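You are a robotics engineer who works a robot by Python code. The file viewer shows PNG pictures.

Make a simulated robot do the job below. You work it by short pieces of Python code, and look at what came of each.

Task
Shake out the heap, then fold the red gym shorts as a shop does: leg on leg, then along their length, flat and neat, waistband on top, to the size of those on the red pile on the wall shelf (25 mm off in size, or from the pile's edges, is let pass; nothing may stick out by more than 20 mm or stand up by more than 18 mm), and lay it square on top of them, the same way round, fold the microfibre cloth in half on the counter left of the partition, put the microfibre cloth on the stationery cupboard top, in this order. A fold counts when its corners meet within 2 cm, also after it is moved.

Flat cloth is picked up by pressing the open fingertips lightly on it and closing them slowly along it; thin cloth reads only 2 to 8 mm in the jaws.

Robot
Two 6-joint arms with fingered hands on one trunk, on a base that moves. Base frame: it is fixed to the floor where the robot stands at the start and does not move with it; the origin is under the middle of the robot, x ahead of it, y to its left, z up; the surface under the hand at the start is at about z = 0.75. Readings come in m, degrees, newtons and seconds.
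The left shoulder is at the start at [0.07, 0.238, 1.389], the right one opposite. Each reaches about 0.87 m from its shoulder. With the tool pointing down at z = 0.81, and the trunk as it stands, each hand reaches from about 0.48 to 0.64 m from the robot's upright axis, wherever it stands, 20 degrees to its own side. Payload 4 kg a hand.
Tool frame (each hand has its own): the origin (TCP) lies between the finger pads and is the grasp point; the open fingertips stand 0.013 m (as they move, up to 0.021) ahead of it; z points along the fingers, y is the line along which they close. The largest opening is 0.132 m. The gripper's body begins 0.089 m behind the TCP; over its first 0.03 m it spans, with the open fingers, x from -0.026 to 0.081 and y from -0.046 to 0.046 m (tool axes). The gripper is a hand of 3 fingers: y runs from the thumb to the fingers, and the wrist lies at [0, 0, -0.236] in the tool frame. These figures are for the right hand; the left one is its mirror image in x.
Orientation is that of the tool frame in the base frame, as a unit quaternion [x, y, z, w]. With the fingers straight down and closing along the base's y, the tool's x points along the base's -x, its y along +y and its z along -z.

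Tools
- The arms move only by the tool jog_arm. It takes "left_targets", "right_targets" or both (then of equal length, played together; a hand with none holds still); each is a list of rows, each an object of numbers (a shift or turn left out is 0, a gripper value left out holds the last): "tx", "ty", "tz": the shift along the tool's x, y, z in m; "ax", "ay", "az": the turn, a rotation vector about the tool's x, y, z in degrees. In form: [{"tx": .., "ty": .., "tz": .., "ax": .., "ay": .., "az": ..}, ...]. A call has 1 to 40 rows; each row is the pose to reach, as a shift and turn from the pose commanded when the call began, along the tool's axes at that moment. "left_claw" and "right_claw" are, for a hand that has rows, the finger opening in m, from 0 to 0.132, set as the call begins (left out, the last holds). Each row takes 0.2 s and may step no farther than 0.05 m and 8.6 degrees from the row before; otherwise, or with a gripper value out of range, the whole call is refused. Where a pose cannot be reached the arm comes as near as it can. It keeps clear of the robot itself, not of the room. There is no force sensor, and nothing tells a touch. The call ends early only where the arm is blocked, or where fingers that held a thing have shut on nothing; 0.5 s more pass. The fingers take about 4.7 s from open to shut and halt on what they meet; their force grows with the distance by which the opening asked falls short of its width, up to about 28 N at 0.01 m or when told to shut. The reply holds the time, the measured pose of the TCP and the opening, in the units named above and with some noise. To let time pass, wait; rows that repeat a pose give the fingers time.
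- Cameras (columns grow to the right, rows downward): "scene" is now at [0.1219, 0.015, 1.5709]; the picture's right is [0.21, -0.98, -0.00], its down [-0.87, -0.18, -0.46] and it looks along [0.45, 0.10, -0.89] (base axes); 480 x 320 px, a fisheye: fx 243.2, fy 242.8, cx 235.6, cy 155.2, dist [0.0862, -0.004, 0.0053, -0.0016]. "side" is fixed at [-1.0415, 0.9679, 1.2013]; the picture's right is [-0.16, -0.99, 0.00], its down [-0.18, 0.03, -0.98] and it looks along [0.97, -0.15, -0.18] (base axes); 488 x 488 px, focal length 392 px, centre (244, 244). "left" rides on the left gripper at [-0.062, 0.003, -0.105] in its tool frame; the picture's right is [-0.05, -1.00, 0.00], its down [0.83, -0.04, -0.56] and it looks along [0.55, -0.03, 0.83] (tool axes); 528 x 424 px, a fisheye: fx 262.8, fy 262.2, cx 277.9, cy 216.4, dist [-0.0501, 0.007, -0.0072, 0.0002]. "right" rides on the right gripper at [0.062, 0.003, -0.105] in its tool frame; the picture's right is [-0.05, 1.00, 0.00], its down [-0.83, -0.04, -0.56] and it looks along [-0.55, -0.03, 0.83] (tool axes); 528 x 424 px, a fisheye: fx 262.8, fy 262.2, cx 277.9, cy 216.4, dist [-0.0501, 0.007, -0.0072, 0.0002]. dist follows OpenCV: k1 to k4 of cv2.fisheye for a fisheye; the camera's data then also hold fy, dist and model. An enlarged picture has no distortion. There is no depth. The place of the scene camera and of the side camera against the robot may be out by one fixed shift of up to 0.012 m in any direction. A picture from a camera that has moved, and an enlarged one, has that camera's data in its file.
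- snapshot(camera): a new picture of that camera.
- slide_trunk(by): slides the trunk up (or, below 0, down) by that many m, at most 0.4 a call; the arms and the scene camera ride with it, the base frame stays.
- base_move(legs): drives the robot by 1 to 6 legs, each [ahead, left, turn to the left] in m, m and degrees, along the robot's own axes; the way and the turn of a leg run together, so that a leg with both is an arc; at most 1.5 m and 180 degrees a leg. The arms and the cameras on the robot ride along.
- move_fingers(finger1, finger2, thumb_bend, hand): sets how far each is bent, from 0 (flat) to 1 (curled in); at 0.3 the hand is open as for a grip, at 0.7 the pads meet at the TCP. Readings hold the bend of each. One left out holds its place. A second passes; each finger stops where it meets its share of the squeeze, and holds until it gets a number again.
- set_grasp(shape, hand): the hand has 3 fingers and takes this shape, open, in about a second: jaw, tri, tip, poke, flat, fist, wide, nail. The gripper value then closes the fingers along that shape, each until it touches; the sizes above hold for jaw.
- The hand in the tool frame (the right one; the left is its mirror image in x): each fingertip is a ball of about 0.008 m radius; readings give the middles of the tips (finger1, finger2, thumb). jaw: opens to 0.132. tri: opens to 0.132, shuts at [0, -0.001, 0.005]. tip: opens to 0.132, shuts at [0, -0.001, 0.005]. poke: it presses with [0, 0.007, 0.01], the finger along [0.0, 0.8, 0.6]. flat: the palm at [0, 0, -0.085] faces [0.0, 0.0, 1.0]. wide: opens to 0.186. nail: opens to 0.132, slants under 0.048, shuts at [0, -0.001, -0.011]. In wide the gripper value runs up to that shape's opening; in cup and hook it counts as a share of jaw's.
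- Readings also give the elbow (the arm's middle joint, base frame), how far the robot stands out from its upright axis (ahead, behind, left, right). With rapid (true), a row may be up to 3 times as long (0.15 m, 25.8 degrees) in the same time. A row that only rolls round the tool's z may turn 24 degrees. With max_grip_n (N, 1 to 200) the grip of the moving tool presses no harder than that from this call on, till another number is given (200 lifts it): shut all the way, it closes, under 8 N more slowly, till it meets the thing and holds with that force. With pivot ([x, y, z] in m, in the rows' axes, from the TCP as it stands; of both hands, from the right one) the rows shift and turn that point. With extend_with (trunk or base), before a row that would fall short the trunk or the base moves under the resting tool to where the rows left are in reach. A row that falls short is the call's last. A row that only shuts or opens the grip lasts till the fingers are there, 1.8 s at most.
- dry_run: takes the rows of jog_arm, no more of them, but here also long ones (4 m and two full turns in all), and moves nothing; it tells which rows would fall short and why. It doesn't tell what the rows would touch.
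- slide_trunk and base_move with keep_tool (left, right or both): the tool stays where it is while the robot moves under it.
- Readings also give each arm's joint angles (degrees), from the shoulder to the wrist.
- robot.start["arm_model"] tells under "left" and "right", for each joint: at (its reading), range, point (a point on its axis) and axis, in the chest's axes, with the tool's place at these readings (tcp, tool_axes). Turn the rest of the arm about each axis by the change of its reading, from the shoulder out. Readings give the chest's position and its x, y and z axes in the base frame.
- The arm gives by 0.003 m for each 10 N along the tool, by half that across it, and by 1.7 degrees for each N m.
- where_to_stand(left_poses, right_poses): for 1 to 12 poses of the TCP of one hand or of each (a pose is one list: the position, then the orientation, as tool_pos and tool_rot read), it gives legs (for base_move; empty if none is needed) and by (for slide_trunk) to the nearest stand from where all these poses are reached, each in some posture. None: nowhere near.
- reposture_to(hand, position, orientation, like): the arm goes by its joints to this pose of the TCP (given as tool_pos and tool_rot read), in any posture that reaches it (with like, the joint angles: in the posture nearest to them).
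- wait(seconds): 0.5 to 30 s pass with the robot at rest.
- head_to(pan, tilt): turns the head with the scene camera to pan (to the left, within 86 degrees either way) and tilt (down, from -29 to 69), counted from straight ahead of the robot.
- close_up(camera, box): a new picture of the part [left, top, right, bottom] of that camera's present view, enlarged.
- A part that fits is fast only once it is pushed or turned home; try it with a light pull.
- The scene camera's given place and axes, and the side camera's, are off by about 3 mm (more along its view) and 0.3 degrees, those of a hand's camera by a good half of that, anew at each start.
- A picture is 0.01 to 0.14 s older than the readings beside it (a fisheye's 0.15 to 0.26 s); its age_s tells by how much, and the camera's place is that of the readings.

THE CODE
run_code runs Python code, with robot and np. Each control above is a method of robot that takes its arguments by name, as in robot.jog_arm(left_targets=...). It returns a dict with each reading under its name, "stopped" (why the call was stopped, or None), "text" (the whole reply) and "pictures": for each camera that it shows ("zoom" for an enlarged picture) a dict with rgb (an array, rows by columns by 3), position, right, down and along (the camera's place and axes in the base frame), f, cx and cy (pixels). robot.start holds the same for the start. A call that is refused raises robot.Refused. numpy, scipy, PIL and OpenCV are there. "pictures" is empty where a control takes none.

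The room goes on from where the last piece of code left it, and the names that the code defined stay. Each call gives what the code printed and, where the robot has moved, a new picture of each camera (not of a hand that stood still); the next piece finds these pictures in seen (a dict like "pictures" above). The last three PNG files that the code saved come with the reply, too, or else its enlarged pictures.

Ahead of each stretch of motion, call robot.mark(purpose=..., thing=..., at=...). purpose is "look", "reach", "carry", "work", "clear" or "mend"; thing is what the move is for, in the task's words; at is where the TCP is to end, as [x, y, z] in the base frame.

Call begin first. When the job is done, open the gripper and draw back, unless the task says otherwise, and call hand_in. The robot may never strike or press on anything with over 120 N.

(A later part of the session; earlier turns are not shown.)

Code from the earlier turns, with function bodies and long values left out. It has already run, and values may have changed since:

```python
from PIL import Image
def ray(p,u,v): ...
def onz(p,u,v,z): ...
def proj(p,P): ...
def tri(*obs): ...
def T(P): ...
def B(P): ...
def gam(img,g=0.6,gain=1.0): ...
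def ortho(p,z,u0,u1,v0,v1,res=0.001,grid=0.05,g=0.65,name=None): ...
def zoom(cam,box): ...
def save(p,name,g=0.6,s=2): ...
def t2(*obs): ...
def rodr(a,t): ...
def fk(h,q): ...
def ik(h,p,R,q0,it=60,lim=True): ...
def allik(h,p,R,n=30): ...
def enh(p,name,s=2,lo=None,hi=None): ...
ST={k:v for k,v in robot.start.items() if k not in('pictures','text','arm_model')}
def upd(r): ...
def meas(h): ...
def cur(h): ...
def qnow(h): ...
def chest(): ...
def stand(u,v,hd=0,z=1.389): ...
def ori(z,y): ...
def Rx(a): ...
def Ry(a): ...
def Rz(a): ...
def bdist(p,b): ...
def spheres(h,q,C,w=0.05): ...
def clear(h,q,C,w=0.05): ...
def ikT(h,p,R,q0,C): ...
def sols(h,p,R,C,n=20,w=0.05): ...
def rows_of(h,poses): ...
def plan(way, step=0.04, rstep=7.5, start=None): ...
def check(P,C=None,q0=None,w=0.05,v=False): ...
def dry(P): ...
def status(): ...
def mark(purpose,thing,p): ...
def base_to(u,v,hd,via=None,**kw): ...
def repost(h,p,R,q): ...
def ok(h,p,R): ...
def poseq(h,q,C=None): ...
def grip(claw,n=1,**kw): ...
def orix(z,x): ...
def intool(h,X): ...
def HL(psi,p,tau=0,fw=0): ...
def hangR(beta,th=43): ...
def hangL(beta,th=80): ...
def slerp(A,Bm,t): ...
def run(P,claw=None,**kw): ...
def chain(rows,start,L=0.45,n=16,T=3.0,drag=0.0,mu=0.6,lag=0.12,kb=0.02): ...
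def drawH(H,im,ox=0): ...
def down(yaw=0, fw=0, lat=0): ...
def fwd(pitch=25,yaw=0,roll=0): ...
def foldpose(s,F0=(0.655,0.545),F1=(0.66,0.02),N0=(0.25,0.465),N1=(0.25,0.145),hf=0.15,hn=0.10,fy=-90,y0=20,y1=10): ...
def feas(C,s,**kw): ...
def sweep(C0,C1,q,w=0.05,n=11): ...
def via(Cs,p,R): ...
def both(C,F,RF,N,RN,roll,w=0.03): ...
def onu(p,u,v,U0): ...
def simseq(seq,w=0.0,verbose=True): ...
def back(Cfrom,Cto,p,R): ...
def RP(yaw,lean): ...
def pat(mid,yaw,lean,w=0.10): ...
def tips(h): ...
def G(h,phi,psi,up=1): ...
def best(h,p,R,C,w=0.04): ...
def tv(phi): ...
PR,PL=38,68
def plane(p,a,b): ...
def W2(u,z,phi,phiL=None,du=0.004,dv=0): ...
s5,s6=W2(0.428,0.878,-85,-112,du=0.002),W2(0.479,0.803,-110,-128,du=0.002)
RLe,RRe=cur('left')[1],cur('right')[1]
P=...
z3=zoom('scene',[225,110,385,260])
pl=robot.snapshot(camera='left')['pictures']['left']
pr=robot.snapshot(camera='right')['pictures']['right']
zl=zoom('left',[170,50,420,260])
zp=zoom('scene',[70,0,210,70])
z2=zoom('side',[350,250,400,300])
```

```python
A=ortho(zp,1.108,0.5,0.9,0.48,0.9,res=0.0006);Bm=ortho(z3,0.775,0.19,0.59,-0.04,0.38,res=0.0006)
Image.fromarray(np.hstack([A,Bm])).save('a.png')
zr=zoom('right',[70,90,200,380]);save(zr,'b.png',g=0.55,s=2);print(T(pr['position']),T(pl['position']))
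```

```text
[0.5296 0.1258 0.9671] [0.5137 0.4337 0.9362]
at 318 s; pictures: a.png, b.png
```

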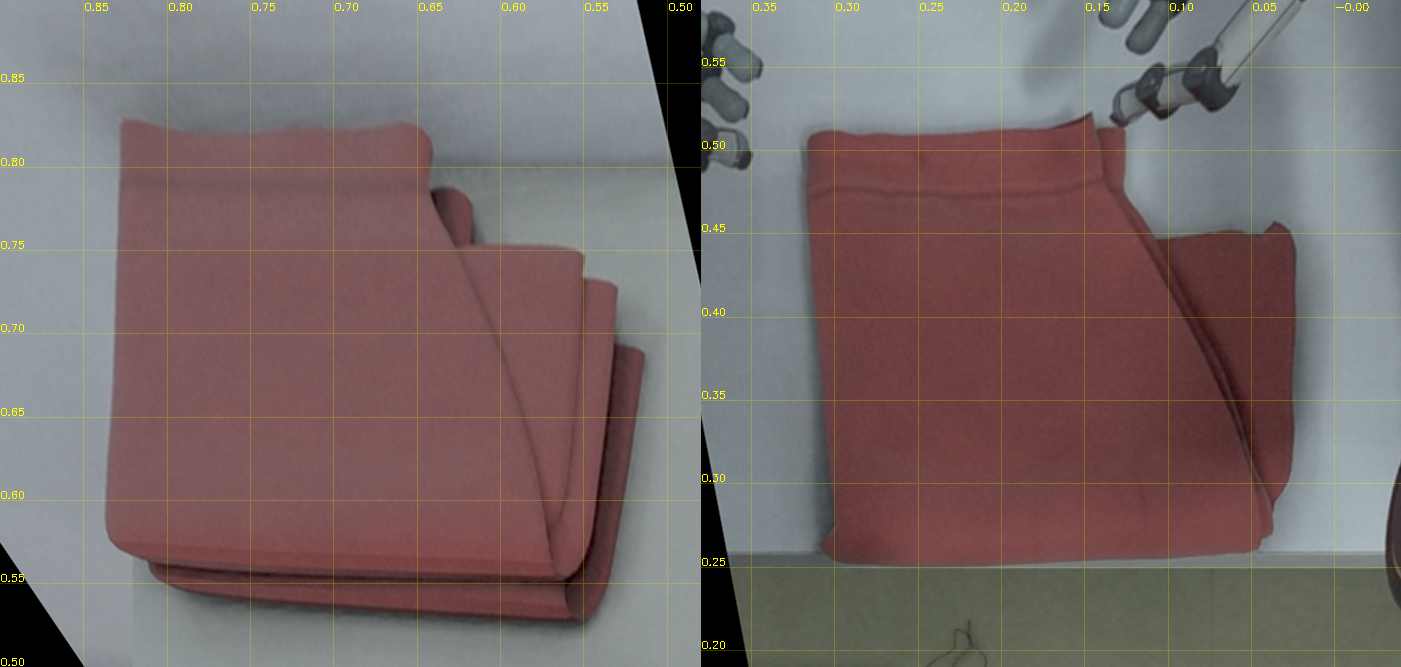

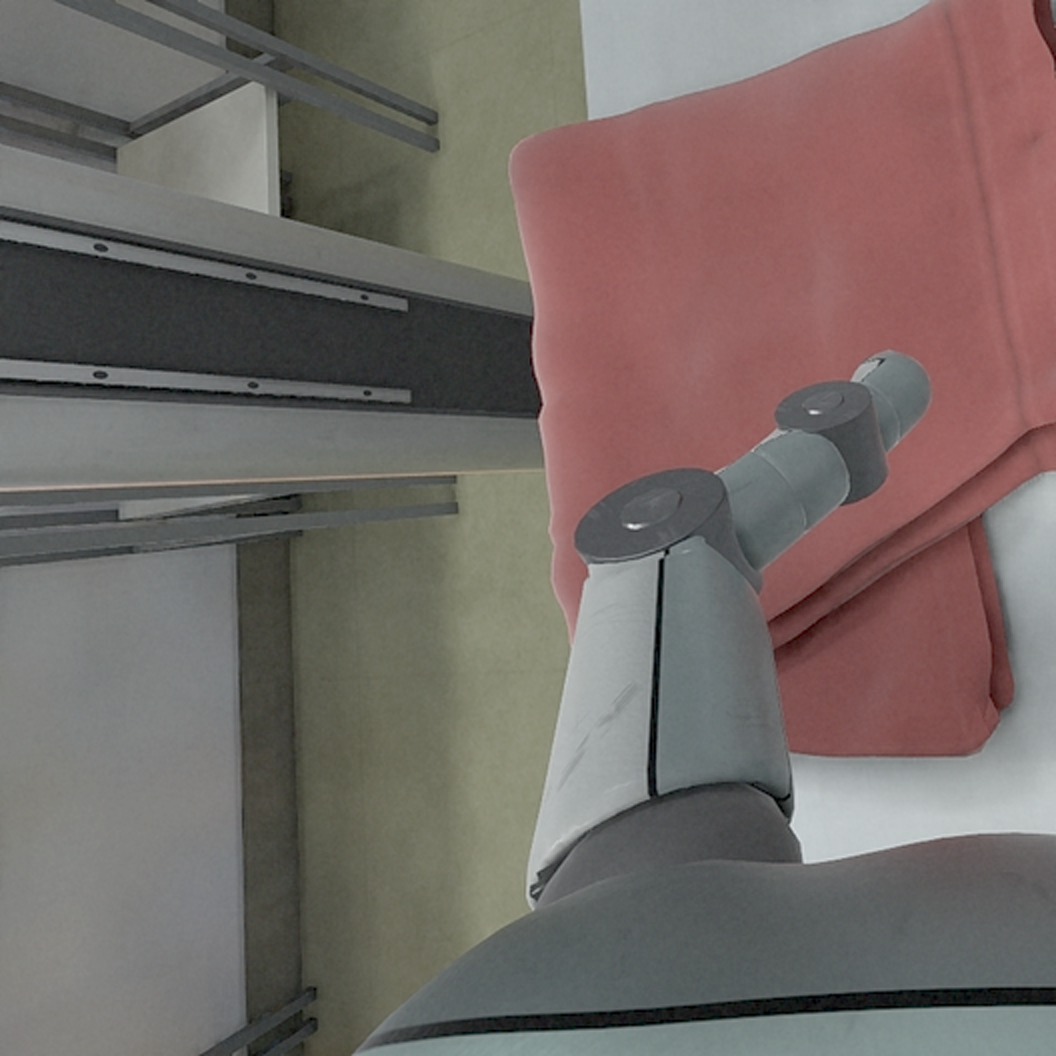

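```python
def patH(h,mid,yaw,lean,w=0.036,extra=0):
    s=1 if h=='left' else -1
    tl=np.degrees(np.arctan(0.012*np.sin(np.radians(lean))/(w+0.017)))+extra
    R=Rz(yaw)@Ry(-tl)@Rx(-s*lean)@down(0)
    return np.array(mid,float)-R@np.array([0.006*s,0,0.0045]),R
way={'left':[patH('left',[0.474,0.305,0.812],0,58,extra=-6),patH('left',[0.474,0.296,0.780],0,58,extra=-6),patH('left',[0.474,0.296,0.7665],0,58,extra=-6)],
     'right':[patH('right',[0.482,0.165,0.806],0,34,extra=-2),patH('right',[0.482,0.160,0.778],0,34,extra=-2),patH('right',[0.482,0.146,0.7645],0,34,extra=-2)]}
P=plan(way,step=[0.025,0.012,0.006]);check(P,w=0.036)
for h in P:
    p,R=P[h][-1];print(h,np.round([p+R@np.array(t) for t in ST[h+'_fingertips']],4))
dry(P)
```

```text
left rows 12 ikerr 0.0000 maxdq 5 clear (0.051, 'counter', 'palm', 11) qend [ 16.  -4.  70.  55. -84.  -6.]
right rows 12 ikerr 0.0002 maxdq 4 clear (0.033, 'part', 'wrist', 0) qend [ 17.   5.  82.  39. -94.   1.]
arm-arm 0.113
left [[0.5002 0.2864 0.7843]
 [0.5001 0.2986 0.7632]
 [0.4464 0.2931 0.7697]]
right [[0.5074 0.1607 0.7768]
 [0.5087 0.1416 0.7629]
 [0.4539 0.1511 0.7662]]
every row is in reach
left fingertips at the last pose, as now bent (base frame): [[0.555, 0.152, 0.783], [0.559, 0.164, 0.763], [0.506, 0.172, 0.769]]
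right fingertips at the last pose, as now bent (base frame): [[0.531, 0.03, 0.777], [0.527, 0.01, 0.763], [0.477, 0.033, 0.766]]
at 318 s; pictures: scene, side
```

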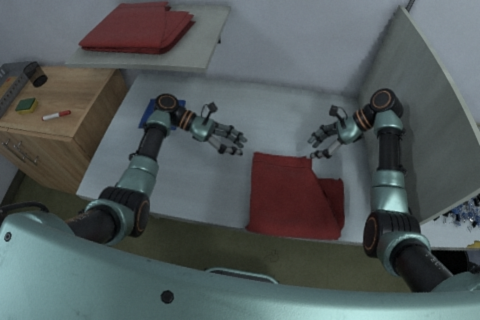

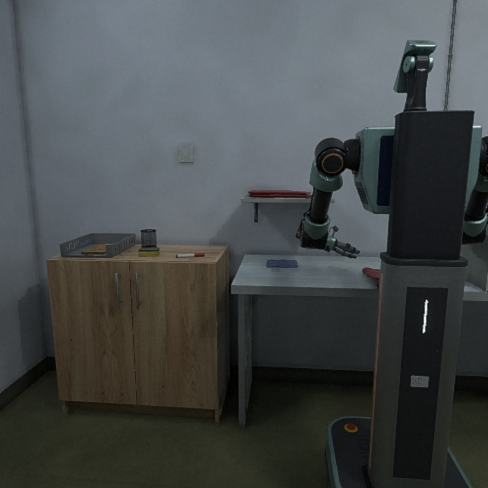

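```python
way={'left':[patH('left',[0.474,0.300,0.812],0,58,extra=-6),patH('left',[0.474,0.291,0.780],0,58,extra=-6),patH('left',[0.474,0.291,0.7665],0,58,extra=-6)],
     'right':[patH('right',[0.482,0.168,0.806],0,34,extra=-2),patH('right',[0.482,0.164,0.778],0,34,extra=-2),patH('right',[0.482,0.151,0.7635],0,34,extra=-2)]}
P=plan(way,step=[0.025,0.012,0.006])
mark('work','red gym shorts: press the fold flat',P['right'][-1][0])
r=run(P);status();print(np.round(tips('left'),4),np.round(tips('right'),4))
z3=zoom('scene',[225,110,385,260]);ortho(z3,0.765,0.2,0.6,-0.04,0.38,res=0.0005,name='a.png')
way={'left':[patH('left',[0.472,0.293,0.80],0,58,extra=-6),patH('left',[0.41,0.305,0.84],0,56)],'right':[patH('right',[0.480,0.151,0.80],0,34,extra=-2),patH('right',[0.41,0.15,0.84],0,30)]}
P=plan(way,step=[0.02,0.03]);check(P,w=0.036)
r=run(P);status()
z3=zoom('scene',[225,110,385,260]);ortho(z3,0.765,0.2,0.6,-0.04,0.38,res=0.0005,name='b.png')
save(robot.snapshot(camera='left')['pictures']['left'],'c.png')
```

```text
left p [0.4736 0.2909 0.7734] z [ 0.04 -0.85 -0.53] y [1.   0.   0.08] w 0.0369 q [ 16.2  -4.4  70.8  54.  -84.2  -5.5] ('err', array([ 0.0002, -0.0008, -0.0005]))
right p [0.481  0.1543 0.7723] z [ 0.08  0.56 -0.82] y [1.  0.  0.1] w 0.0357 q [ 16.5   4.4  83.   38.7 -93.9   1.1] ('err', array([-0.0003,  0.0009,  0.0017]))
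chest [-0.039  0.294  1.243] hd -0.6 t 321.2
[[0.5005 0.2807 0.7836]
 [0.5003 0.2929 0.7625]
 [0.4466 0.2874 0.7692]] [[0.507  0.1666 0.7777]
 [0.5084 0.1476 0.7637]
 [0.4549 0.1566 0.7663]]
left rows 5 ikerr 0.0000 maxdq 9 clear (0.067, 'counter', 'palm', 0) qend [  2.  -5. 103.  51. -93.   3.]
right rows 5 ikerr 0.0000 maxdq 8 clear (0.049, 'part', 'wrist', 0) qend [   7.    4.  111.   36. -108.   12.]
arm-arm 0.118
left p [0.4095 0.3047 0.8466] z [ 0.1  -0.83 -0.55] y [0.98 0.   0.18] w 0.0369 q [  1.8  -5.4 103.1  50.7 -92.9   3.4] ('err', array([ 0.0009, -0.0006, -0.0008]))
right p [0.4097 0.153  0.8468] z [ 0.1   0.5  -0.86] y [0.99 0.   0.11] w 0.0369 q [   6.6    4.3  111.5   36.5 -108.    12.1] ('err', array([ 0.0005,  0.    , -0.0001]))
chest [-0.038  0.294  1.243] hd -0.6 t 322.8
at 323 s; pictures: scene, right, left, side, a.png, b.png, c.png
```

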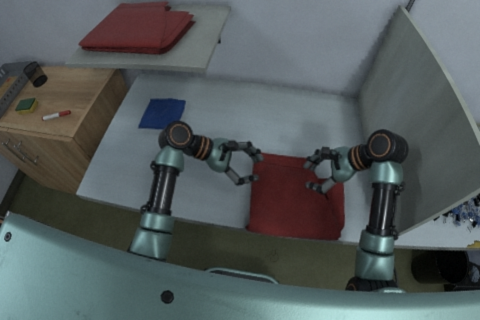

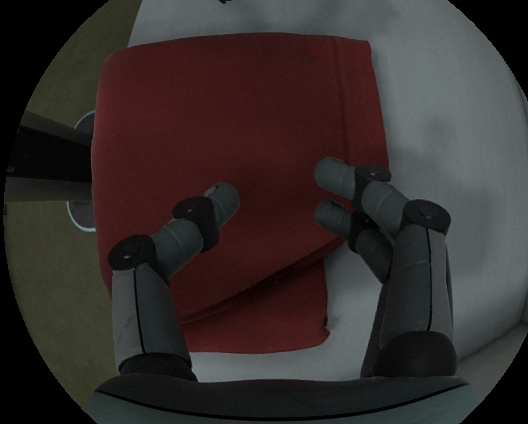

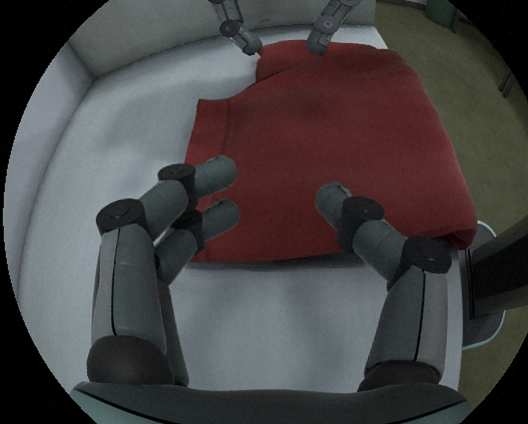

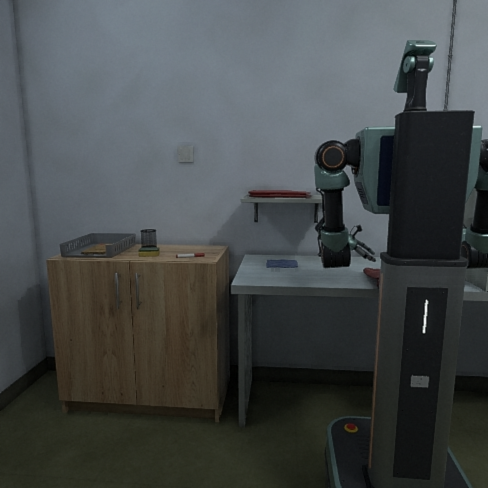

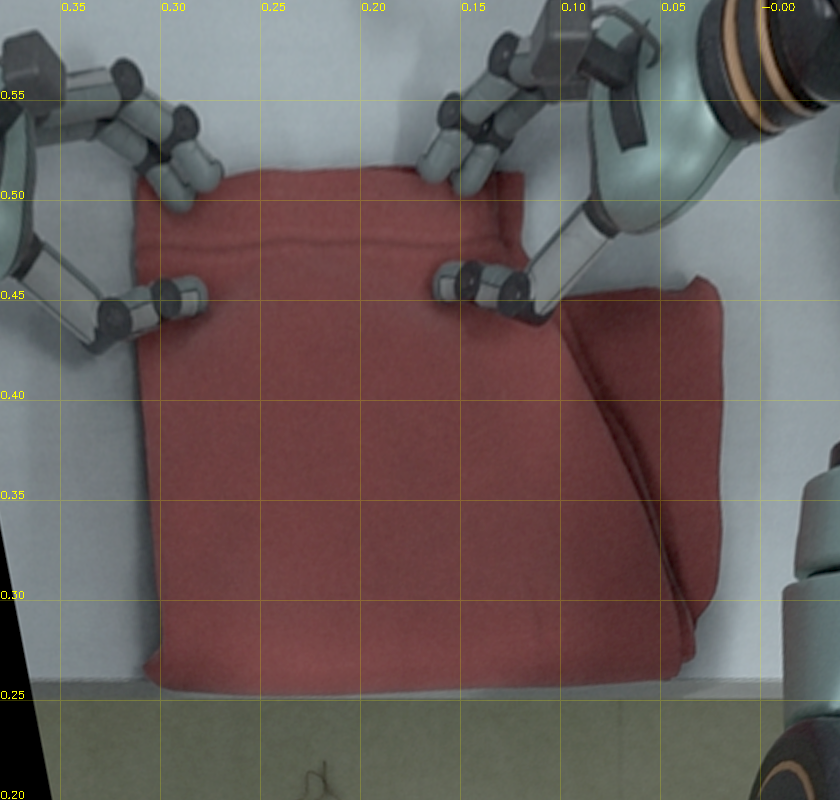

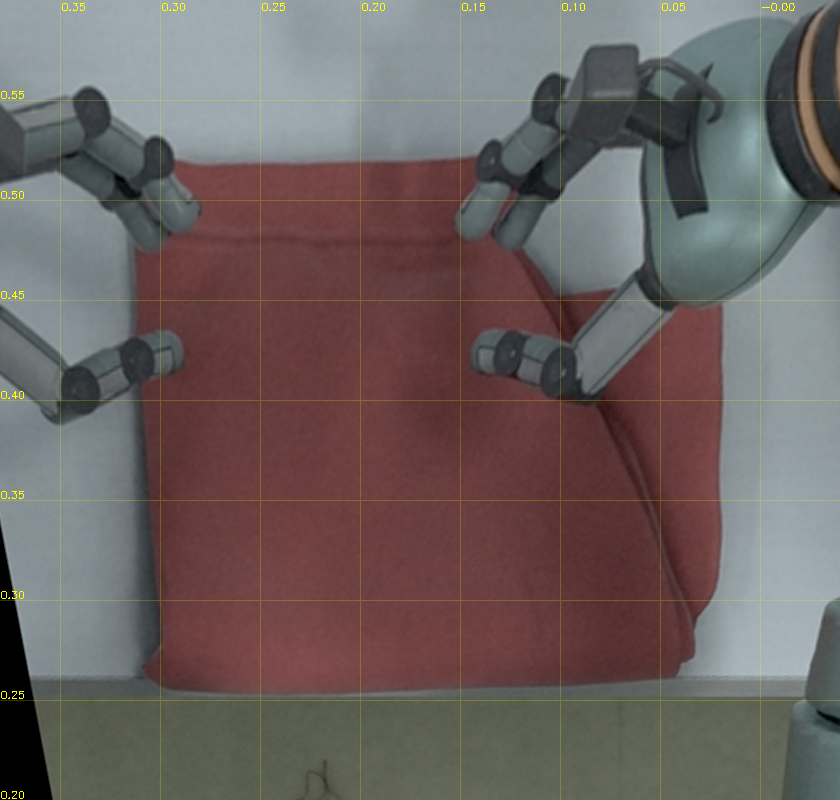

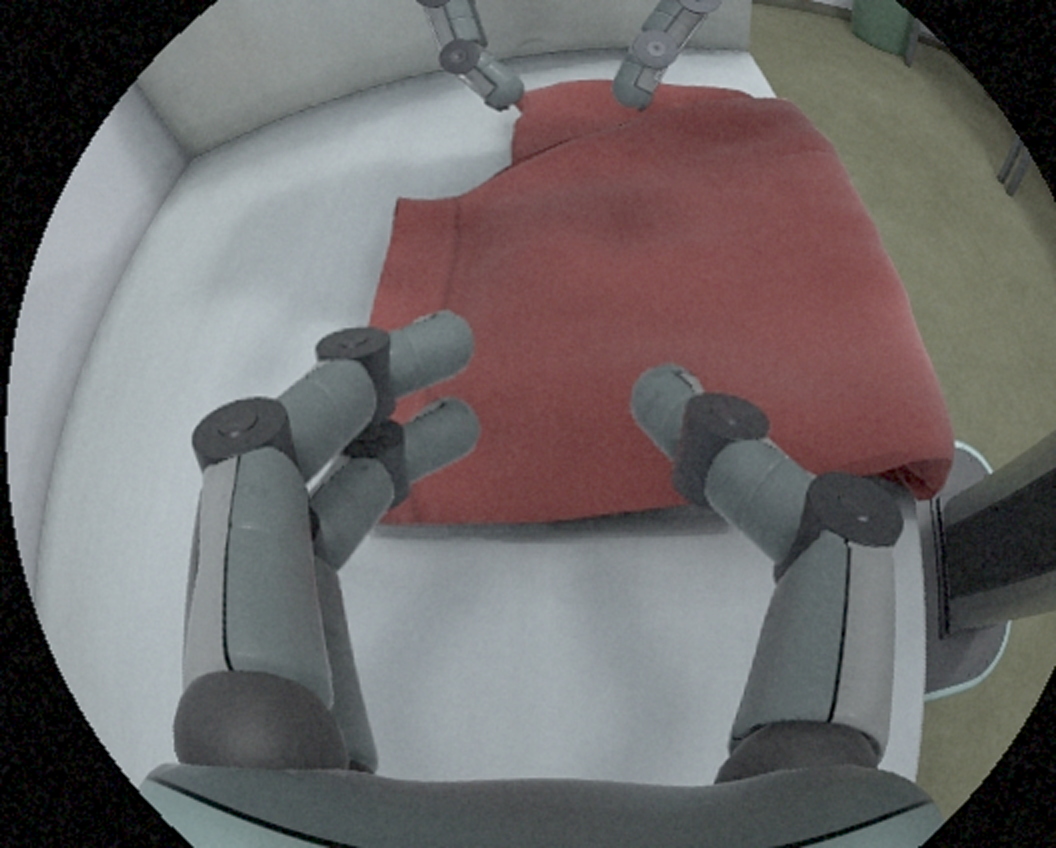

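```python
zq=zoom('side',[240,160,320,240]);save(zq,'a.png',g=0.6,s=2)
zp=zoom('scene',[72,0,200,62]);save(zp,'b.png',g=0.6,s=2)
print(T(zq['position']),T(zp['position']))
```

```text
[-1.2501  0.6774  1.2013] [0.0862 0.3052 1.431 ]
at 323 s; pictures: a.png, b.png
```

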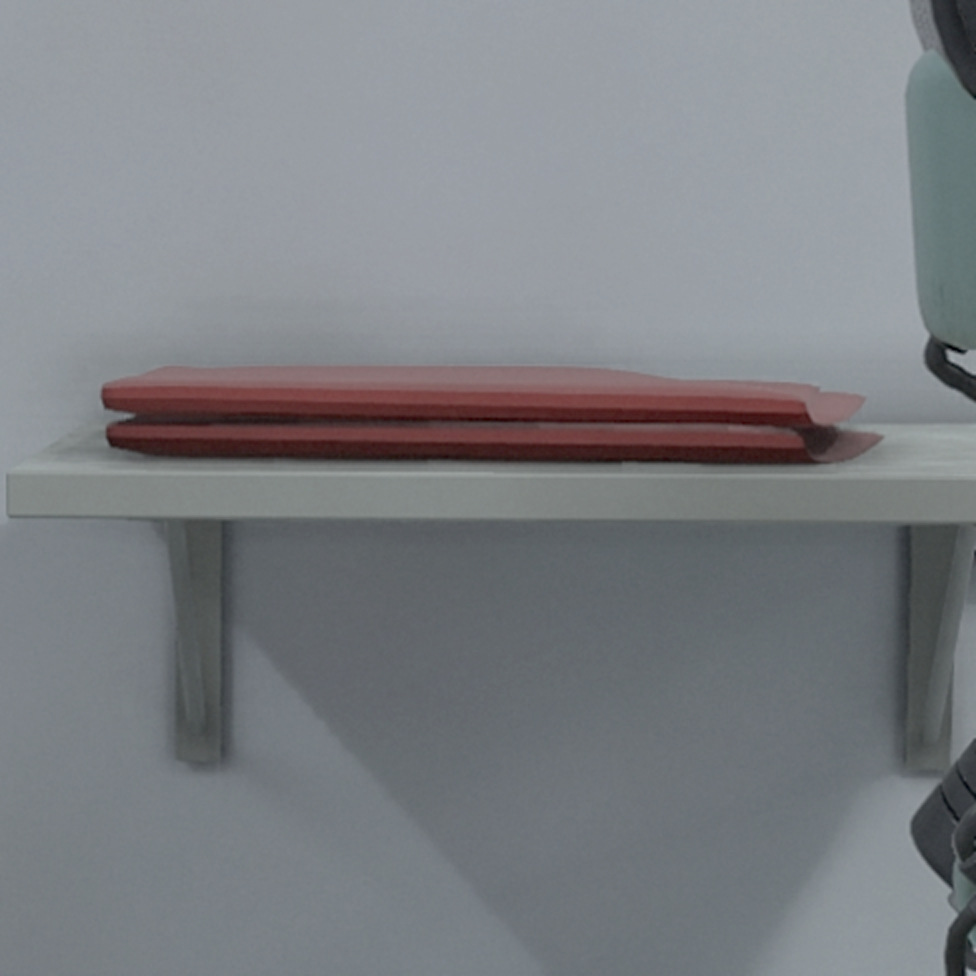

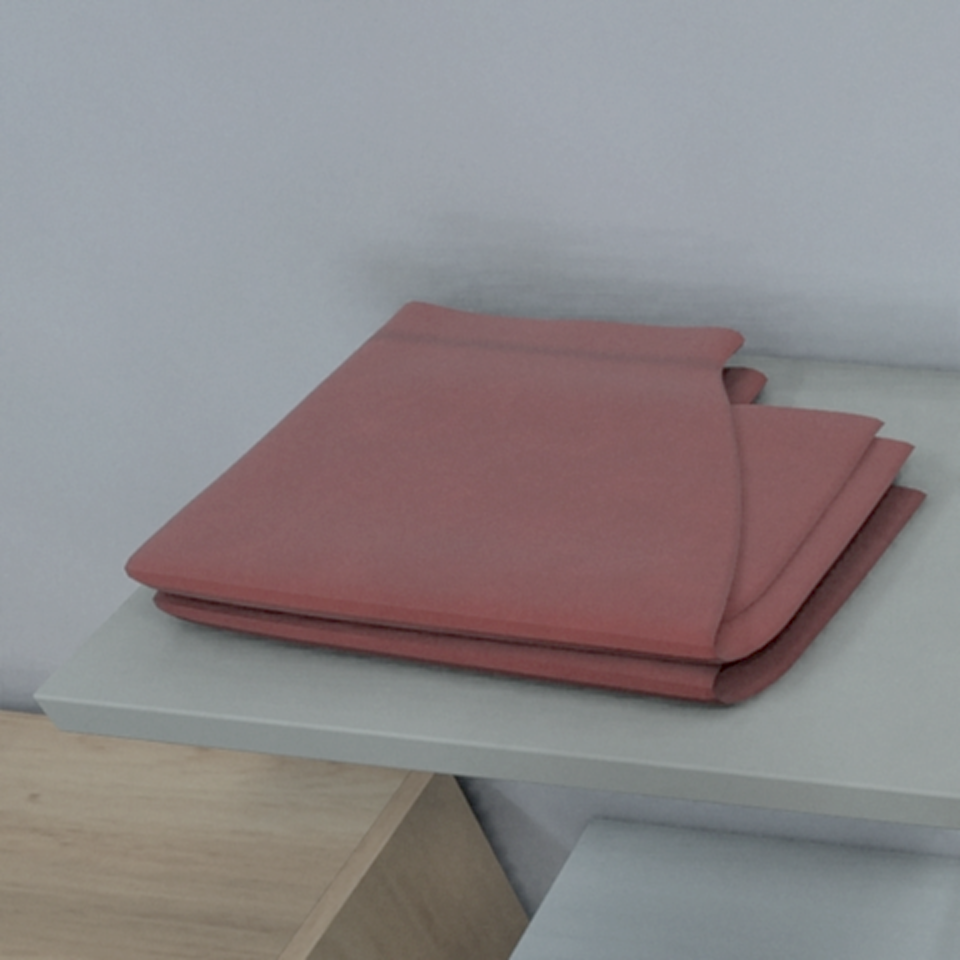

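```python
for nm,a,b in [('shelf corner',(7,473),(34,695)),('front left top pair',(102,396),(124,570)),('front right top pair',(806,406),(714,648)),('waist left',(165,367),(410,302)),('waist right',(620,370),(744,338)),('hem top leg',(822,386),(884,422)),('hem lower leg',(866,397),(916,446)),('hem low pair',(885,434),(926,494)),('front left low pair',(106,434),(153,600)),('front right low',(803,440),(713,686))]:
    print(nm,t2((zq,a[0]/2,a[1]/2),(zp,b[0]/2,b[1]/2)))
```

```text
shelf corner (array([0.5223, 0.862 , 1.0834]), [0.002, 0.002])
front left top pair (array([0.5728, 0.8314, 1.1102]), [0.001, 0.001])
front right top pair (array([0.5609, 0.5676, 1.1089]), [0.0005, 0.0005])
waist left (array([0.8254, 0.8253, 1.1099]), [0.0015, 0.0015])
waist right (array([0.8012, 0.6329, 1.1133]), [0.002, 0.002])
hem top leg (array([0.7486, 0.5499, 1.1075]), [0.0005, 0.0005])
hem lower leg (array([0.7381, 0.5324, 1.1034]), [0.0008, 0.0008])
hem low pair (array([0.7233, 0.5256, 1.0895]), [0.0006, 0.0006])
front left low pair (array([0.5757, 0.8301, 1.0957]), [0.0011, 0.0011])
front right low (array([0.5535, 0.5689, 1.0968]), [0.0003, 0.0003])
at 323 s; pictures: none, as the robot has not moved
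```

```python
way={'left':[patH('left',[0.395,0.284,0.795],0,64),patH('left',[0.395,0.282,0.768],0,64)],'right':[patH('right',[0.395,0.13,0.795],0,26),patH('right',[0.395,0.13,0.768],0,26)]}
P=plan(way,step=[0.025,0.009]);check(P,w=0.036)
mark('work','red gym shorts: press flat and slide to the edge',[0.37,0.13,0.775])
r=run(P);status();print(np.round(tips('left'),4),np.round(tips('right'),4))
save(robot.snapshot(camera='left')['pictures']['left'],'c.png')
```

```text
left rows 7 ikerr 0.0001 maxdq 4 clear (0.039, 'counter', 'palm', 6) qend [ -0.  -5.  87.  60. -83. -13.]
right rows 7 ikerr 0.0001 maxdq 2 clear (0.058, 'part', 'wrist', 2) qend [  1.   5. 105.  31. -99.   5.]
arm-arm 0.129
left p [0.3934 0.2831 0.7753] z [ 0.09 -0.9  -0.43] y [ 0.98 -0.    0.2 ] w 0.0361 q [ -0.3  -4.9  87.1  60.1 -82.9 -13.1] ('err', array([-0.0001, -0.0003,  0.0001]))
right p [0.394  0.1334 0.7757] z [ 0.09  0.44 -0.89] y [0.99 0.   0.1 ] w 0.0369 q [  1.    4.8 106.   31.4 -99.5   5.6] ('err', array([-0.0004,  0.    ,  0.0011]))
chest [-0.04   0.294  1.244] hd -0.6 t 324.7
[[0.4186 0.2738 0.7897]
 [0.4212 0.2837 0.7675]
 [0.3682 0.2788 0.7679]] [[0.4201 0.1459 0.7795]
 [0.4213 0.1251 0.7683]
 [0.3679 0.1353 0.7693]]
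at 325 s; pictures: scene, right, left, side, c.png
```

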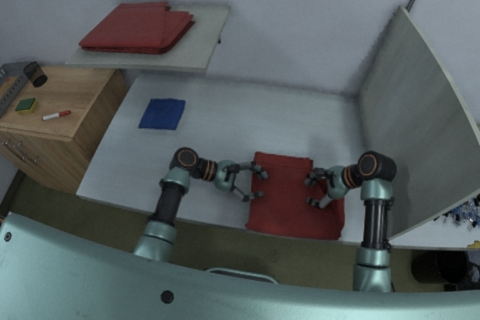

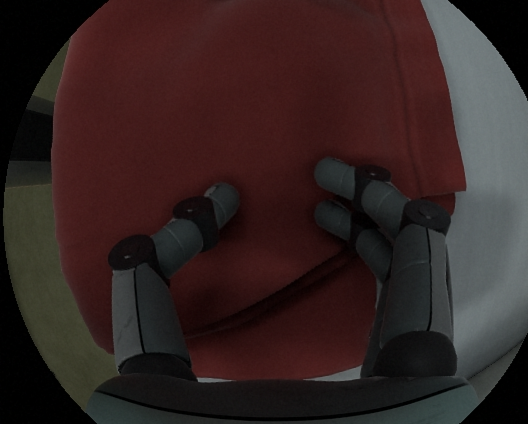

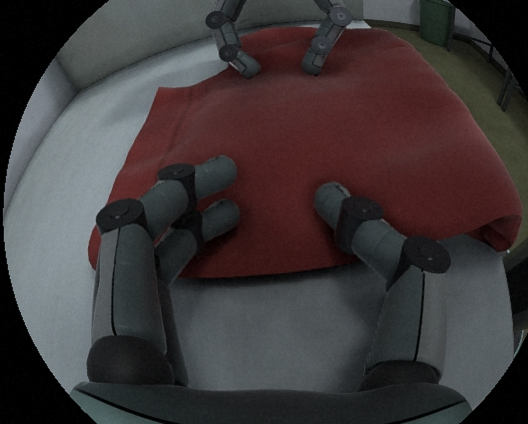

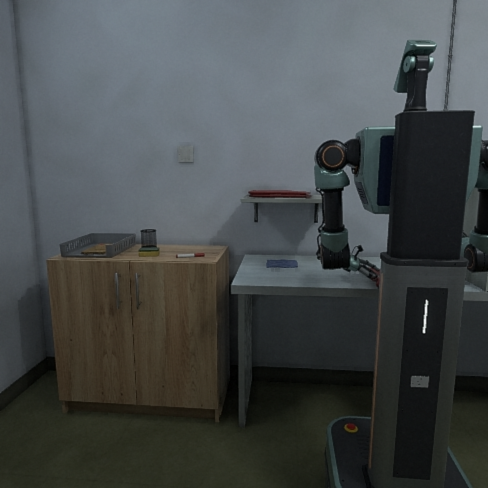

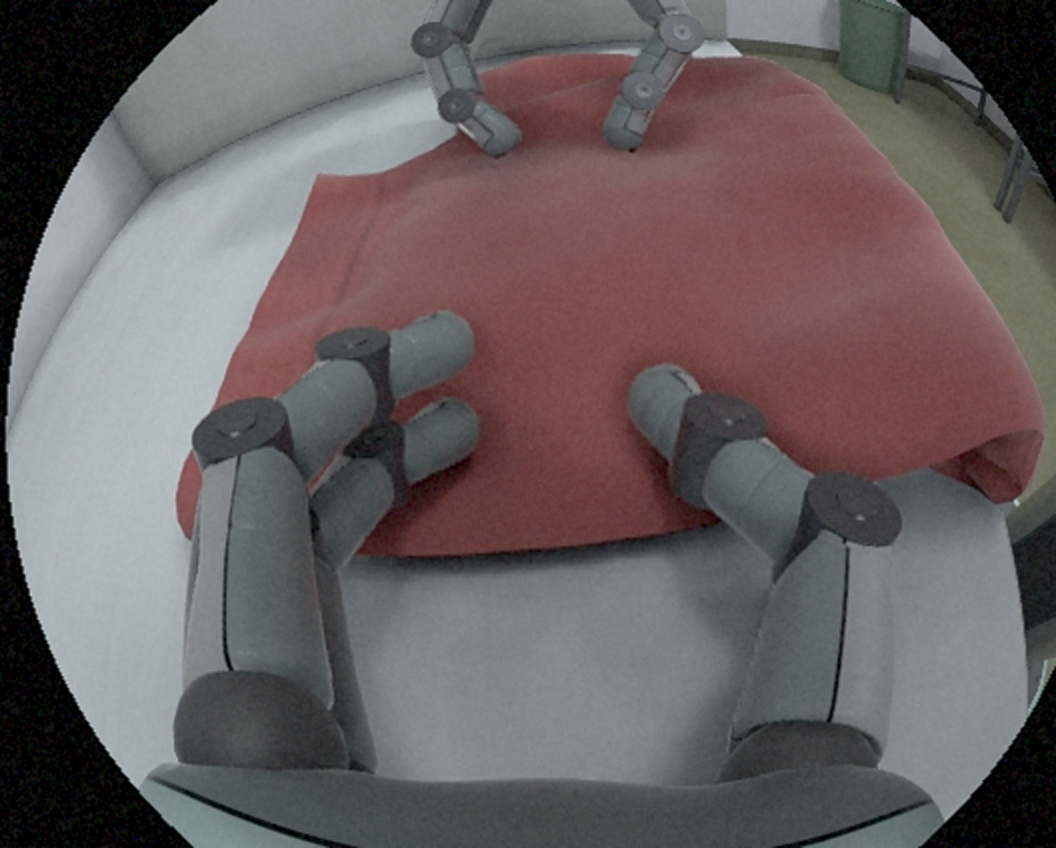

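```python
way={'left':[patH('left',[0.394,0.282,0.7655],0,64),patH('left',[0.371,0.282,0.7655],0,64),patH('left',[0.369,0.284,0.80],0,64),patH('left',[0.35,0.295,0.845],0,60)],
     'right':[patH('right',[0.394,0.13,0.767],0,26),patH('right',[0.366,0.13,0.767],0,26),patH('right',[0.364,0.13,0.80],0,26),patH('right',[0.345,0.125,0.845],0,26)]}
way['right'][3]=([0.345,0.125,0.85],G('right',-70,26,1))
P=plan(way,step=[0.005,0.006,0.02,0.025]);check(P,w=0.036)
r=run(P);status()
z3=zoom('scene',[225,110,385,270]);ortho(z3,0.765,0.18,0.58,-0.04,0.38,res=0.0005,name='b.png')
save(robot.snapshot(camera='left')['pictures']['left'],'c.png')
```

```text
left rows 11 ikerr 0.0000 maxdq 5 clear (0.037, 'counter', 'palm', 0) qend [ -8.  -7. 112.  54. -93.   1.]
right rows 11 ikerr 0.0001 maxdq 6 clear (0.049, 'part', 'wrist', 10) qend [-13.  13. 131.  37. -93.  10.]
arm-arm 0.129
left p [0.3491 0.2958 0.8519] z [ 0.1  -0.87 -0.49] y [0.98 0.   0.19] w 0.0369 q [ -8.9  -6.8 112.3  53.7 -92.7   1.3] ('err', array([ 0.0006, -0.0001, -0.0004]))
right p [0.3453 0.1248 0.8498] z [ 0.3   0.44 -0.85] y [ 0.94 -0.    0.34] w 0.0361 q [-13.8  13.4 131.9  36.9 -93.   10.9] ('err', array([ 0.0003, -0.0002, -0.0002]))
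chest [-0.04   0.293  1.243] hd -0.6 t 327.5
at 328 s; pictures: scene, right, left, side, b.png, c.png
```

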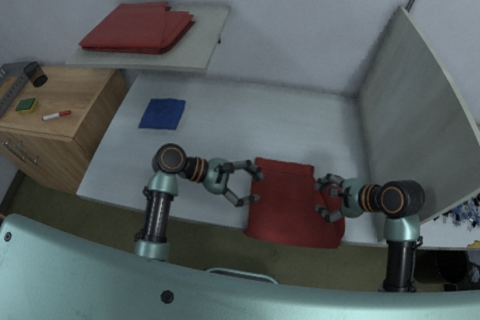

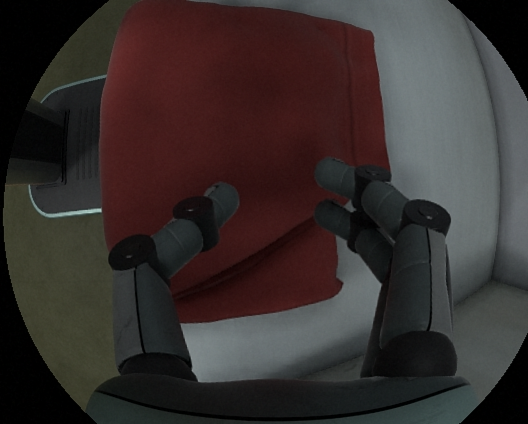

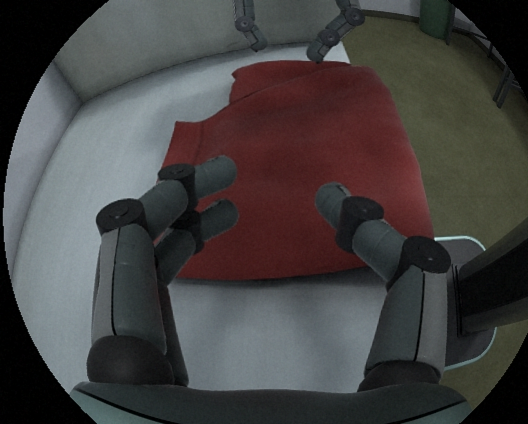

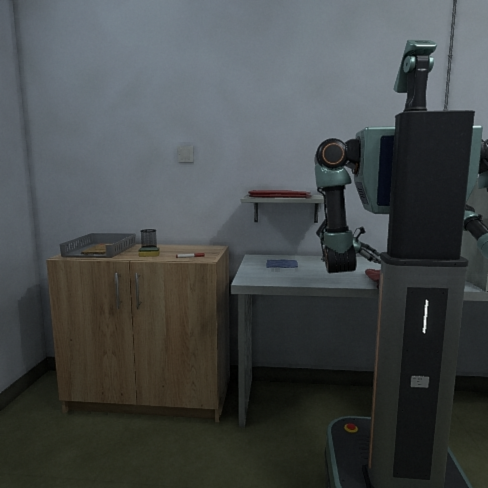

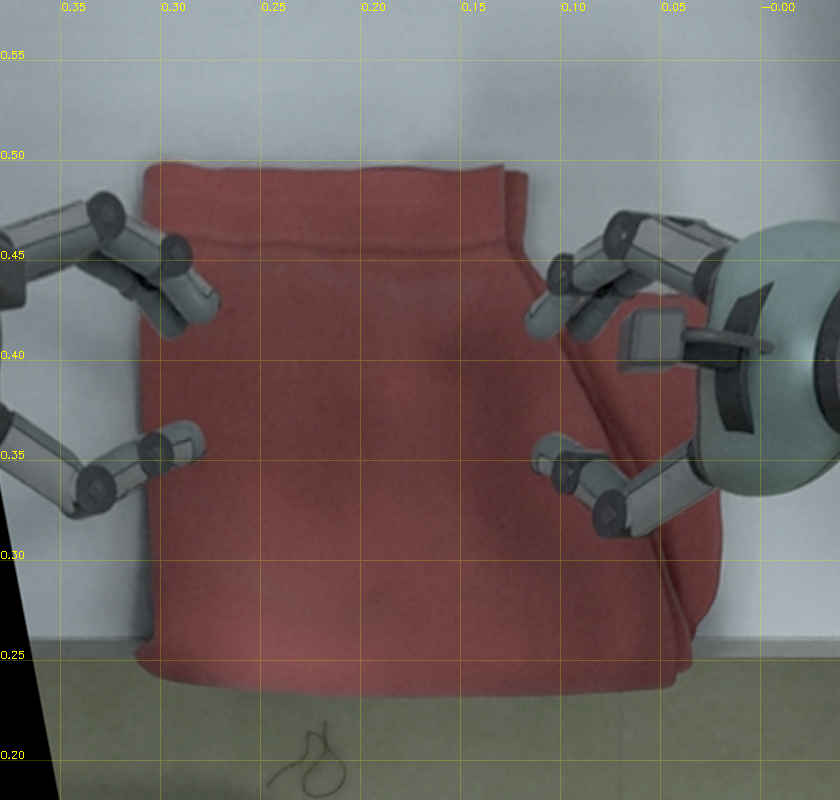

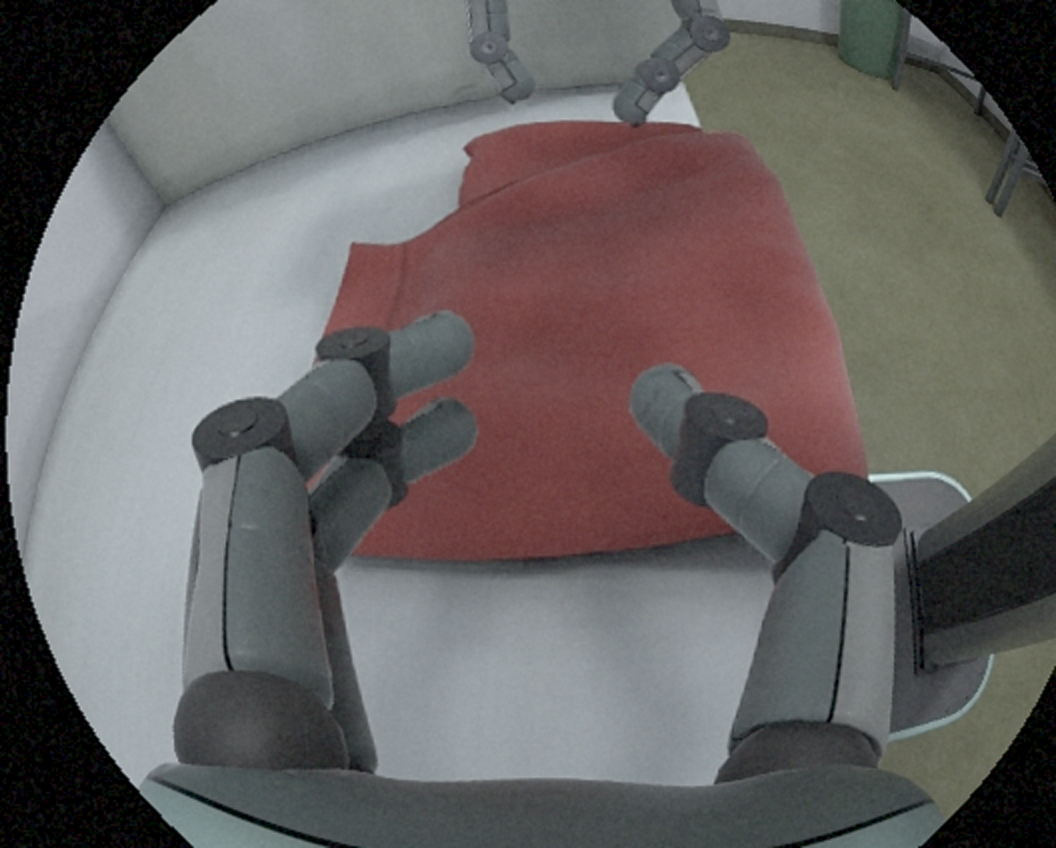

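```python
PS=25
def W3(u,z,phi,vc=0.175,half=0.097,rot=0):
    M=Rz(rot);c=np.array([u,vc,z])
    return {'left':(c+M@[0,half,0],M@G('left',phi,PS,1)),'right':(c+M@[0,-half,0],M@G('right',phi,PS,1))}
seq=[('base',(-0.13,0.27,0)),('base',(-0.20,0.178,0)),('arm',W3(0.19,0.815,-38)),('arm',W3(0.248,0.773,-35)),('arm',W3(0.28,0.90,-50)),('arm',W3(0.33,1.04,-58)),('arm',W3(0.38,1.15,-55)),('base',(-0.20,0.178,0,0.25)),('base',(0.0,0.70,-1.5)),
 ('arm',W3(0.815,1.40,-48,0.70,rot=-1.5)),('arm',W3(0.76,1.31,-50,0.70,rot=-1.5)),('arm',W3(0.66,1.20,-42,0.70,rot=-1.5)),('arm',W3(0.59,1.14,-30,0.70,rot=-1.5))]
C,q,pose=simseq(seq,w=0.03)
```

```text
left (0.124, 'counter', 'palm', np.float64(0.0))
right (0.044, 'part', 'wrist', np.float64(0.4))
after base {'left': array([0.259, 0.276, 0.853]), 'right': array([0.257, 0.105, 0.851])}
left (0.127, 'counter', 'palm', np.float64(0.0))
right (0.057, 'part', 'wrist', np.float64(0.2))
after base {'left': array([0.189, 0.184, 0.853]), 'right': array([0.187, 0.013, 0.851])}
left rows 8 ikerr 0.0472 maxdq 8 clear (0.148, 'counter', 'palm', 0) qend [-36.  -8. 127.  31. -51. -38.]
right rows 8 ikerr 0.0359 maxdq 7 clear (0.082, 'part', 'palm', 0) qend [-36.  -8. 127.  32. -50. -37.]
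arm-arm 0.152
left rows 4 ikerr 0.0386 maxdq 4 clear (0.093, 'counter', 'palm', 3) qend [-25.  -8. 112.  35. -42. -39.]
right rows 4 ikerr 0.0279 maxdq 4 clear (0.093, 'counter', 'palm', 3) qend [-25.  -8. 112.  36. -42. -39.]
arm-arm 0.143
left rows 7 ikerr 0.0614 maxdq 6 clear (0.1, 'counter', 'palm', 0) qend [ -7.  -8. 128.  13. -86. -13.]
right rows 7 ikerr 0.0474 maxdq 6 clear (0.061, 'part', 'neck', 6) qend [ -7.  -8. 128.  15. -85. -12.]
arm-arm 0.150
left rows 8 ikerr 0.0669 maxdq 5 clear (0.19, 'shelf', 'finger', 7) qend [  25.   -8.  124.   12. -115.    3.]
right rows 8 ikerr 0.0520 maxdq 5 clear (0.019, 'part', 'wrist', 6) qend [  25.   -8.  124.   14. -115.    4.]
arm-arm 0.177
left rows 7 ikerr 0.0508 maxdq 3 clear (0.183, 'shelf', 'finger', 1) qend [  45.   -8.  113.   17. -115.   11.]
right rows 7 ikerr 0.0457 maxdq 3 clear (0.029, 'part', 'wrist', 0) qend [  45.   -8.  113.   18. -115.   12.]
arm-arm 0.147
left (0.199, 'shelf', 'tip', np.float64(0.0))
right (0.041, 'part', 'fore', np.float64(0.0))
after base {'left': array([0.38 , 0.272, 1.4  ]), 'right': array([0.38 , 0.078, 1.4  ])}
left (0.228, 'wall', 'tip', np.float64(1.0))
right (0.144, 'part', 'upper', np.float64(0.0))
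after base {'left': array([0.582, 0.779, 1.4  ]), 'right': array([0.577, 0.585, 1.4  ])}
left rows 12 ikerr 0.0242 maxdq 9 clear (0.017, 'wall', 'tip', 11) qend [ 73.  -2.  46.  24. -78.  -4.]
right rows 12 ikerr 0.0237 maxdq 10 clear (0.022, 'wall', 'tip', 11) qend [ 74.  -6.  44.  20. -76.  -2.]
arm-arm 0.129
left rows 6 ikerr 0.0000 maxdq 5 clear (0.026, 'wall', 'tip', 0) qend [ 53.  -3.  70.  23. -83.  -2.]
right rows 6 ikerr 0.0000 maxdq 5 clear (0.031, 'wall', 'tip', 0) qend [ 54.  -8.  69.  18. -82.  -1.]
arm-arm 0.129
left rows 8 ikerr 0.0000 maxdq 5 clear (0.084, 'wall', 'tip', 0) qend [ 22.  -4.  99.  22. -75.  -8.]
right rows 8 ikerr 0.0259 maxdq 5 clear (0.083, 'shelf', 'tip', 7) qend [ 22.  -8.  98.  16. -74.  -9.]
arm-arm 0.129
left rows 5 ikerr 0.0000 maxdq 5 clear (0.024, 'shelf', 'finger', 4) qend [ -0.  -6. 109.  28. -54. -22.]
right rows 5 ikerr 0.0381 maxdq 5 clear (0.016, 'shelf', 'finger', 4) qend [ -0.  -8. 108.  22. -54. -25.]
arm-arm 0.149
at 328 s; pictures: none, as the robot has not moved
```

```python
PSL,PSR=42,29
def W3(u,z,phi,vc=0.175,half=0.097,rot=0):
    M=Rz(rot);c=np.array([u,vc,z])
    return {'left':(c+M@[0,half,0],M@G('left',phi,PSL,1)),'right':(c+M@[0,-half,0],M@G('right',phi,PSR,1))}
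seq=[('base',(-0.13,0.28,0)),('base',(-0.20,0.20,0)),('arm',W3(0.195,0.812,-36)),('arm',W3(0.248,0.773,-35)),('arm',W3(0.275,0.83,-48)),('base',(-0.20,0.20,0,0.25)),('arm',W3(0.37,1.27,-48)),('arm',W3(0.48,1.41,-42)),('base',(0.06,0.72,-1.5)),
 ('arm',W3(0.815,1.40,-48,0.70,rot=-1.5)),('arm',W3(0.76,1.31,-50,0.70,rot=-1.5)),('arm',W3(0.66,1.20,-42,0.70,rot=-1.5)),('arm',W3(0.59,1.14,-33,0.70,rot=-1.5))]
C,q,pose=simseq(seq,w=0.03)
```

```text
left (0.124, 'counter', 'palm', np.float64(0.0))
right (0.048, 'part', 'wrist', np.float64(0.1))
after base {'left': array([0.259, 0.286, 0.853]), 'right': array([0.257, 0.115, 0.851])}
left (0.127, 'counter', 'palm', np.float64(0.0))
right (0.065, 'part', 'wrist', np.float64(0.1))
after base {'left': array([0.189, 0.206, 0.853]), 'right': array([0.187, 0.035, 0.851])}
left rows 7 ikerr 0.0000 maxdq 8 clear (0.141, 'counter', 'palm', 6) qend [-29.  -2. 118.  56. -53. -44.]
right rows 7 ikerr 0.0000 maxdq 9 clear (0.093, 'part', 'palm', 0) qend [-34.  -1. 124.  43. -45. -34.]
arm-arm 0.153
left rows 4 ikerr 0.0000 maxdq 4 clear (0.075, 'counter', 'palm', 3) qend [-19.  -1. 104.  60. -50. -49.]
right rows 4 ikerr 0.0000 maxdq 4 clear (0.09, 'counter', 'palm', 3) qend [-24.  -0. 111.  46. -42. -38.]
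arm-arm 0.173
left rows 4 ikerr 0.0000 maxdq 8 clear (0.08, 'counter', 'palm', 0) qend [-10.  -2. 112.  45. -69. -21.]
right rows 4 ikerr 0.0000 maxdq 8 clear (0.074, 'part', 'neck', 3) qend [-13.  -0. 119.  31. -68. -13.]
arm-arm 0.173
left (0.11, 'counter', 'palm', np.float64(0.0))
right (0.074, 'part', 'neck', np.float64(0.0))
after base {'left': array([0.275, 0.272, 1.08 ]), 'right': array([0.275, 0.078, 1.08 ])}
left rows 11 ikerr 0.0000 maxdq 3 clear (0.258, 'shelf', 'finger', 2) qend [ 20.  -2. 114.  40. -92.   1.]
right rows 11 ikerr 0.0000 maxdq 3 clear (0.07, 'part', 'neck', 0) qend [ 20.  -0. 120.  29. -97.   3.]
arm-arm 0.173
left rows 9 ikerr 0.0000 maxdq 3 clear (0.287, 'shelf', 'tip', 0) qend [ 48.  -1.  92.  41. -92.   2.]
right rows 9 ikerr 0.0000 maxdq 3 clear (0.13, 'part', 'fore', 3) qend [ 48.  -0.  98.  29. -97.   4.]
arm-arm 0.173
left (0.095, 'wall', 'tip', np.float64(1.0))
right (0.099, 'wall', 'tip', np.float64(1.0))
after base {'left': array([0.742, 0.774, 1.41 ]), 'right': array([0.737, 0.58 , 1.41 ])}
left rows 4 ikerr 0.0000 maxdq 8 clear (0.017, 'wall', 'tip', 3) qend [ 62.   2.  63.  44. -86.  -5.]
right rows 4 ikerr 0.0000 maxdq 8 clear (0.022, 'wall', 'tip', 3) qend [ 61.  -3.  70.  26. -89.   1.]
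arm-arm 0.173
left rows 6 ikerr 0.0000 maxdq 4 clear (0.027, 'wall', 'tip', 0) qend [ 44.   2.  81.  44. -87.  -3.]
right rows 6 ikerr 0.0000 maxdq 3 clear (0.031, 'wall', 'tip', 0) qend [ 44.  -4.  87.  25. -91.   1.]
arm-arm 0.173
left rows 8 ikerr 0.0000 maxdq 4 clear (0.085, 'wall', 'tip', 0) qend [ 15.   3. 104.  46. -75. -13.]
right rows 8 ikerr 0.0000 maxdq 4 clear (0.089, 'wall', 'tip', 0) qend [ 13.  -5. 111.  25. -78.  -9.]
arm-arm 0.173
left rows 5 ikerr 0.0000 maxdq 4 clear (0.024, 'shelf', 'finger', 4) qend [ -4.   3. 111.  52. -61. -29.]
right rows 5 ikerr 0.0000 maxdq 4 clear (0.026, 'shelf', 'finger', 4) qend [ -8.  -6. 118.  31. -60. -23.]
arm-arm 0.173
at 328 s; pictures: none, as the robot has not moved
```

```python
mark('reach','red gym shorts: the cross fold',[0.248,0.175,0.773])
r=base_to(-0.20,0.20,0,via=[(-0.13,0.28,-0.3)]);status()
s=W3(0.205,0.802,-35)
P=plan({h:[s[h]] for h in s},step=0.02,rstep=6);check(P,w=0.07)
r=run(P,claw={'left':0.07,'right':0.07});status()
pl=robot.snapshot(camera='left')['pictures']['left'];pr=robot.snapshot(camera='right')['pictures']['right']
save(pl,'a.png');save(pr,'b.png')
z3=zoom('scene',[200,80,360,230]);ortho(z3,0.768,0.18,0.58,-0.04,0.38,res=0.0005,name='c.png')
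```

```text
left p [0.1886 0.2054 0.8524] z [ 0.11 -0.86 -0.49] y [0.98 0.02 0.19] w 0.0369 q [ -8.9  -6.9 112.4  53.5 -92.7   1. ] 
right p [0.1867 0.035  0.8502] z [ 0.3   0.44 -0.85] y [0.94 0.01 0.34] w 0.0361 q [-13.9  13.6 132.   37.1 -92.7  10.7] 
chest [-0.2    0.198  1.243] hd 0.2 t 329.9
left rows 8 ikerr 0.0000 maxdq 8 clear (0.127, 'counter', 'palm', 7) qend [-27.  -2. 115.  58. -52. -47.]
right rows 8 ikerr 0.0000 maxdq 9 clear (0.091, 'part', 'palm', 0) qend [-32.  -1. 121.  44. -44. -36.]
arm-arm 0.152
left p [0.2052 0.273  0.8018] z [ 0.61 -0.67 -0.43] y [0.58 0.   0.82] w 0.0692 q [-27.4  -1.9 115.2  57.7 -52.2 -46.6] ('err', array([ 0.0002,  0.001 , -0.0002]))
right p [0.2051 0.0792 0.8016] z [ 0.72  0.48 -0.5 ] y [ 0.57 -0.    0.82] w 0.0695 q [-32.9  -0.7 121.5  44.6 -43.2 -36.4] ('err', array([ 0.0001,  0.0012, -0.0004]))
chest [-0.201  0.199  1.243] hd 0.2 t 332.5
at 333 s; pictures: scene, right, left, side, a.png, b.png, c.png
```

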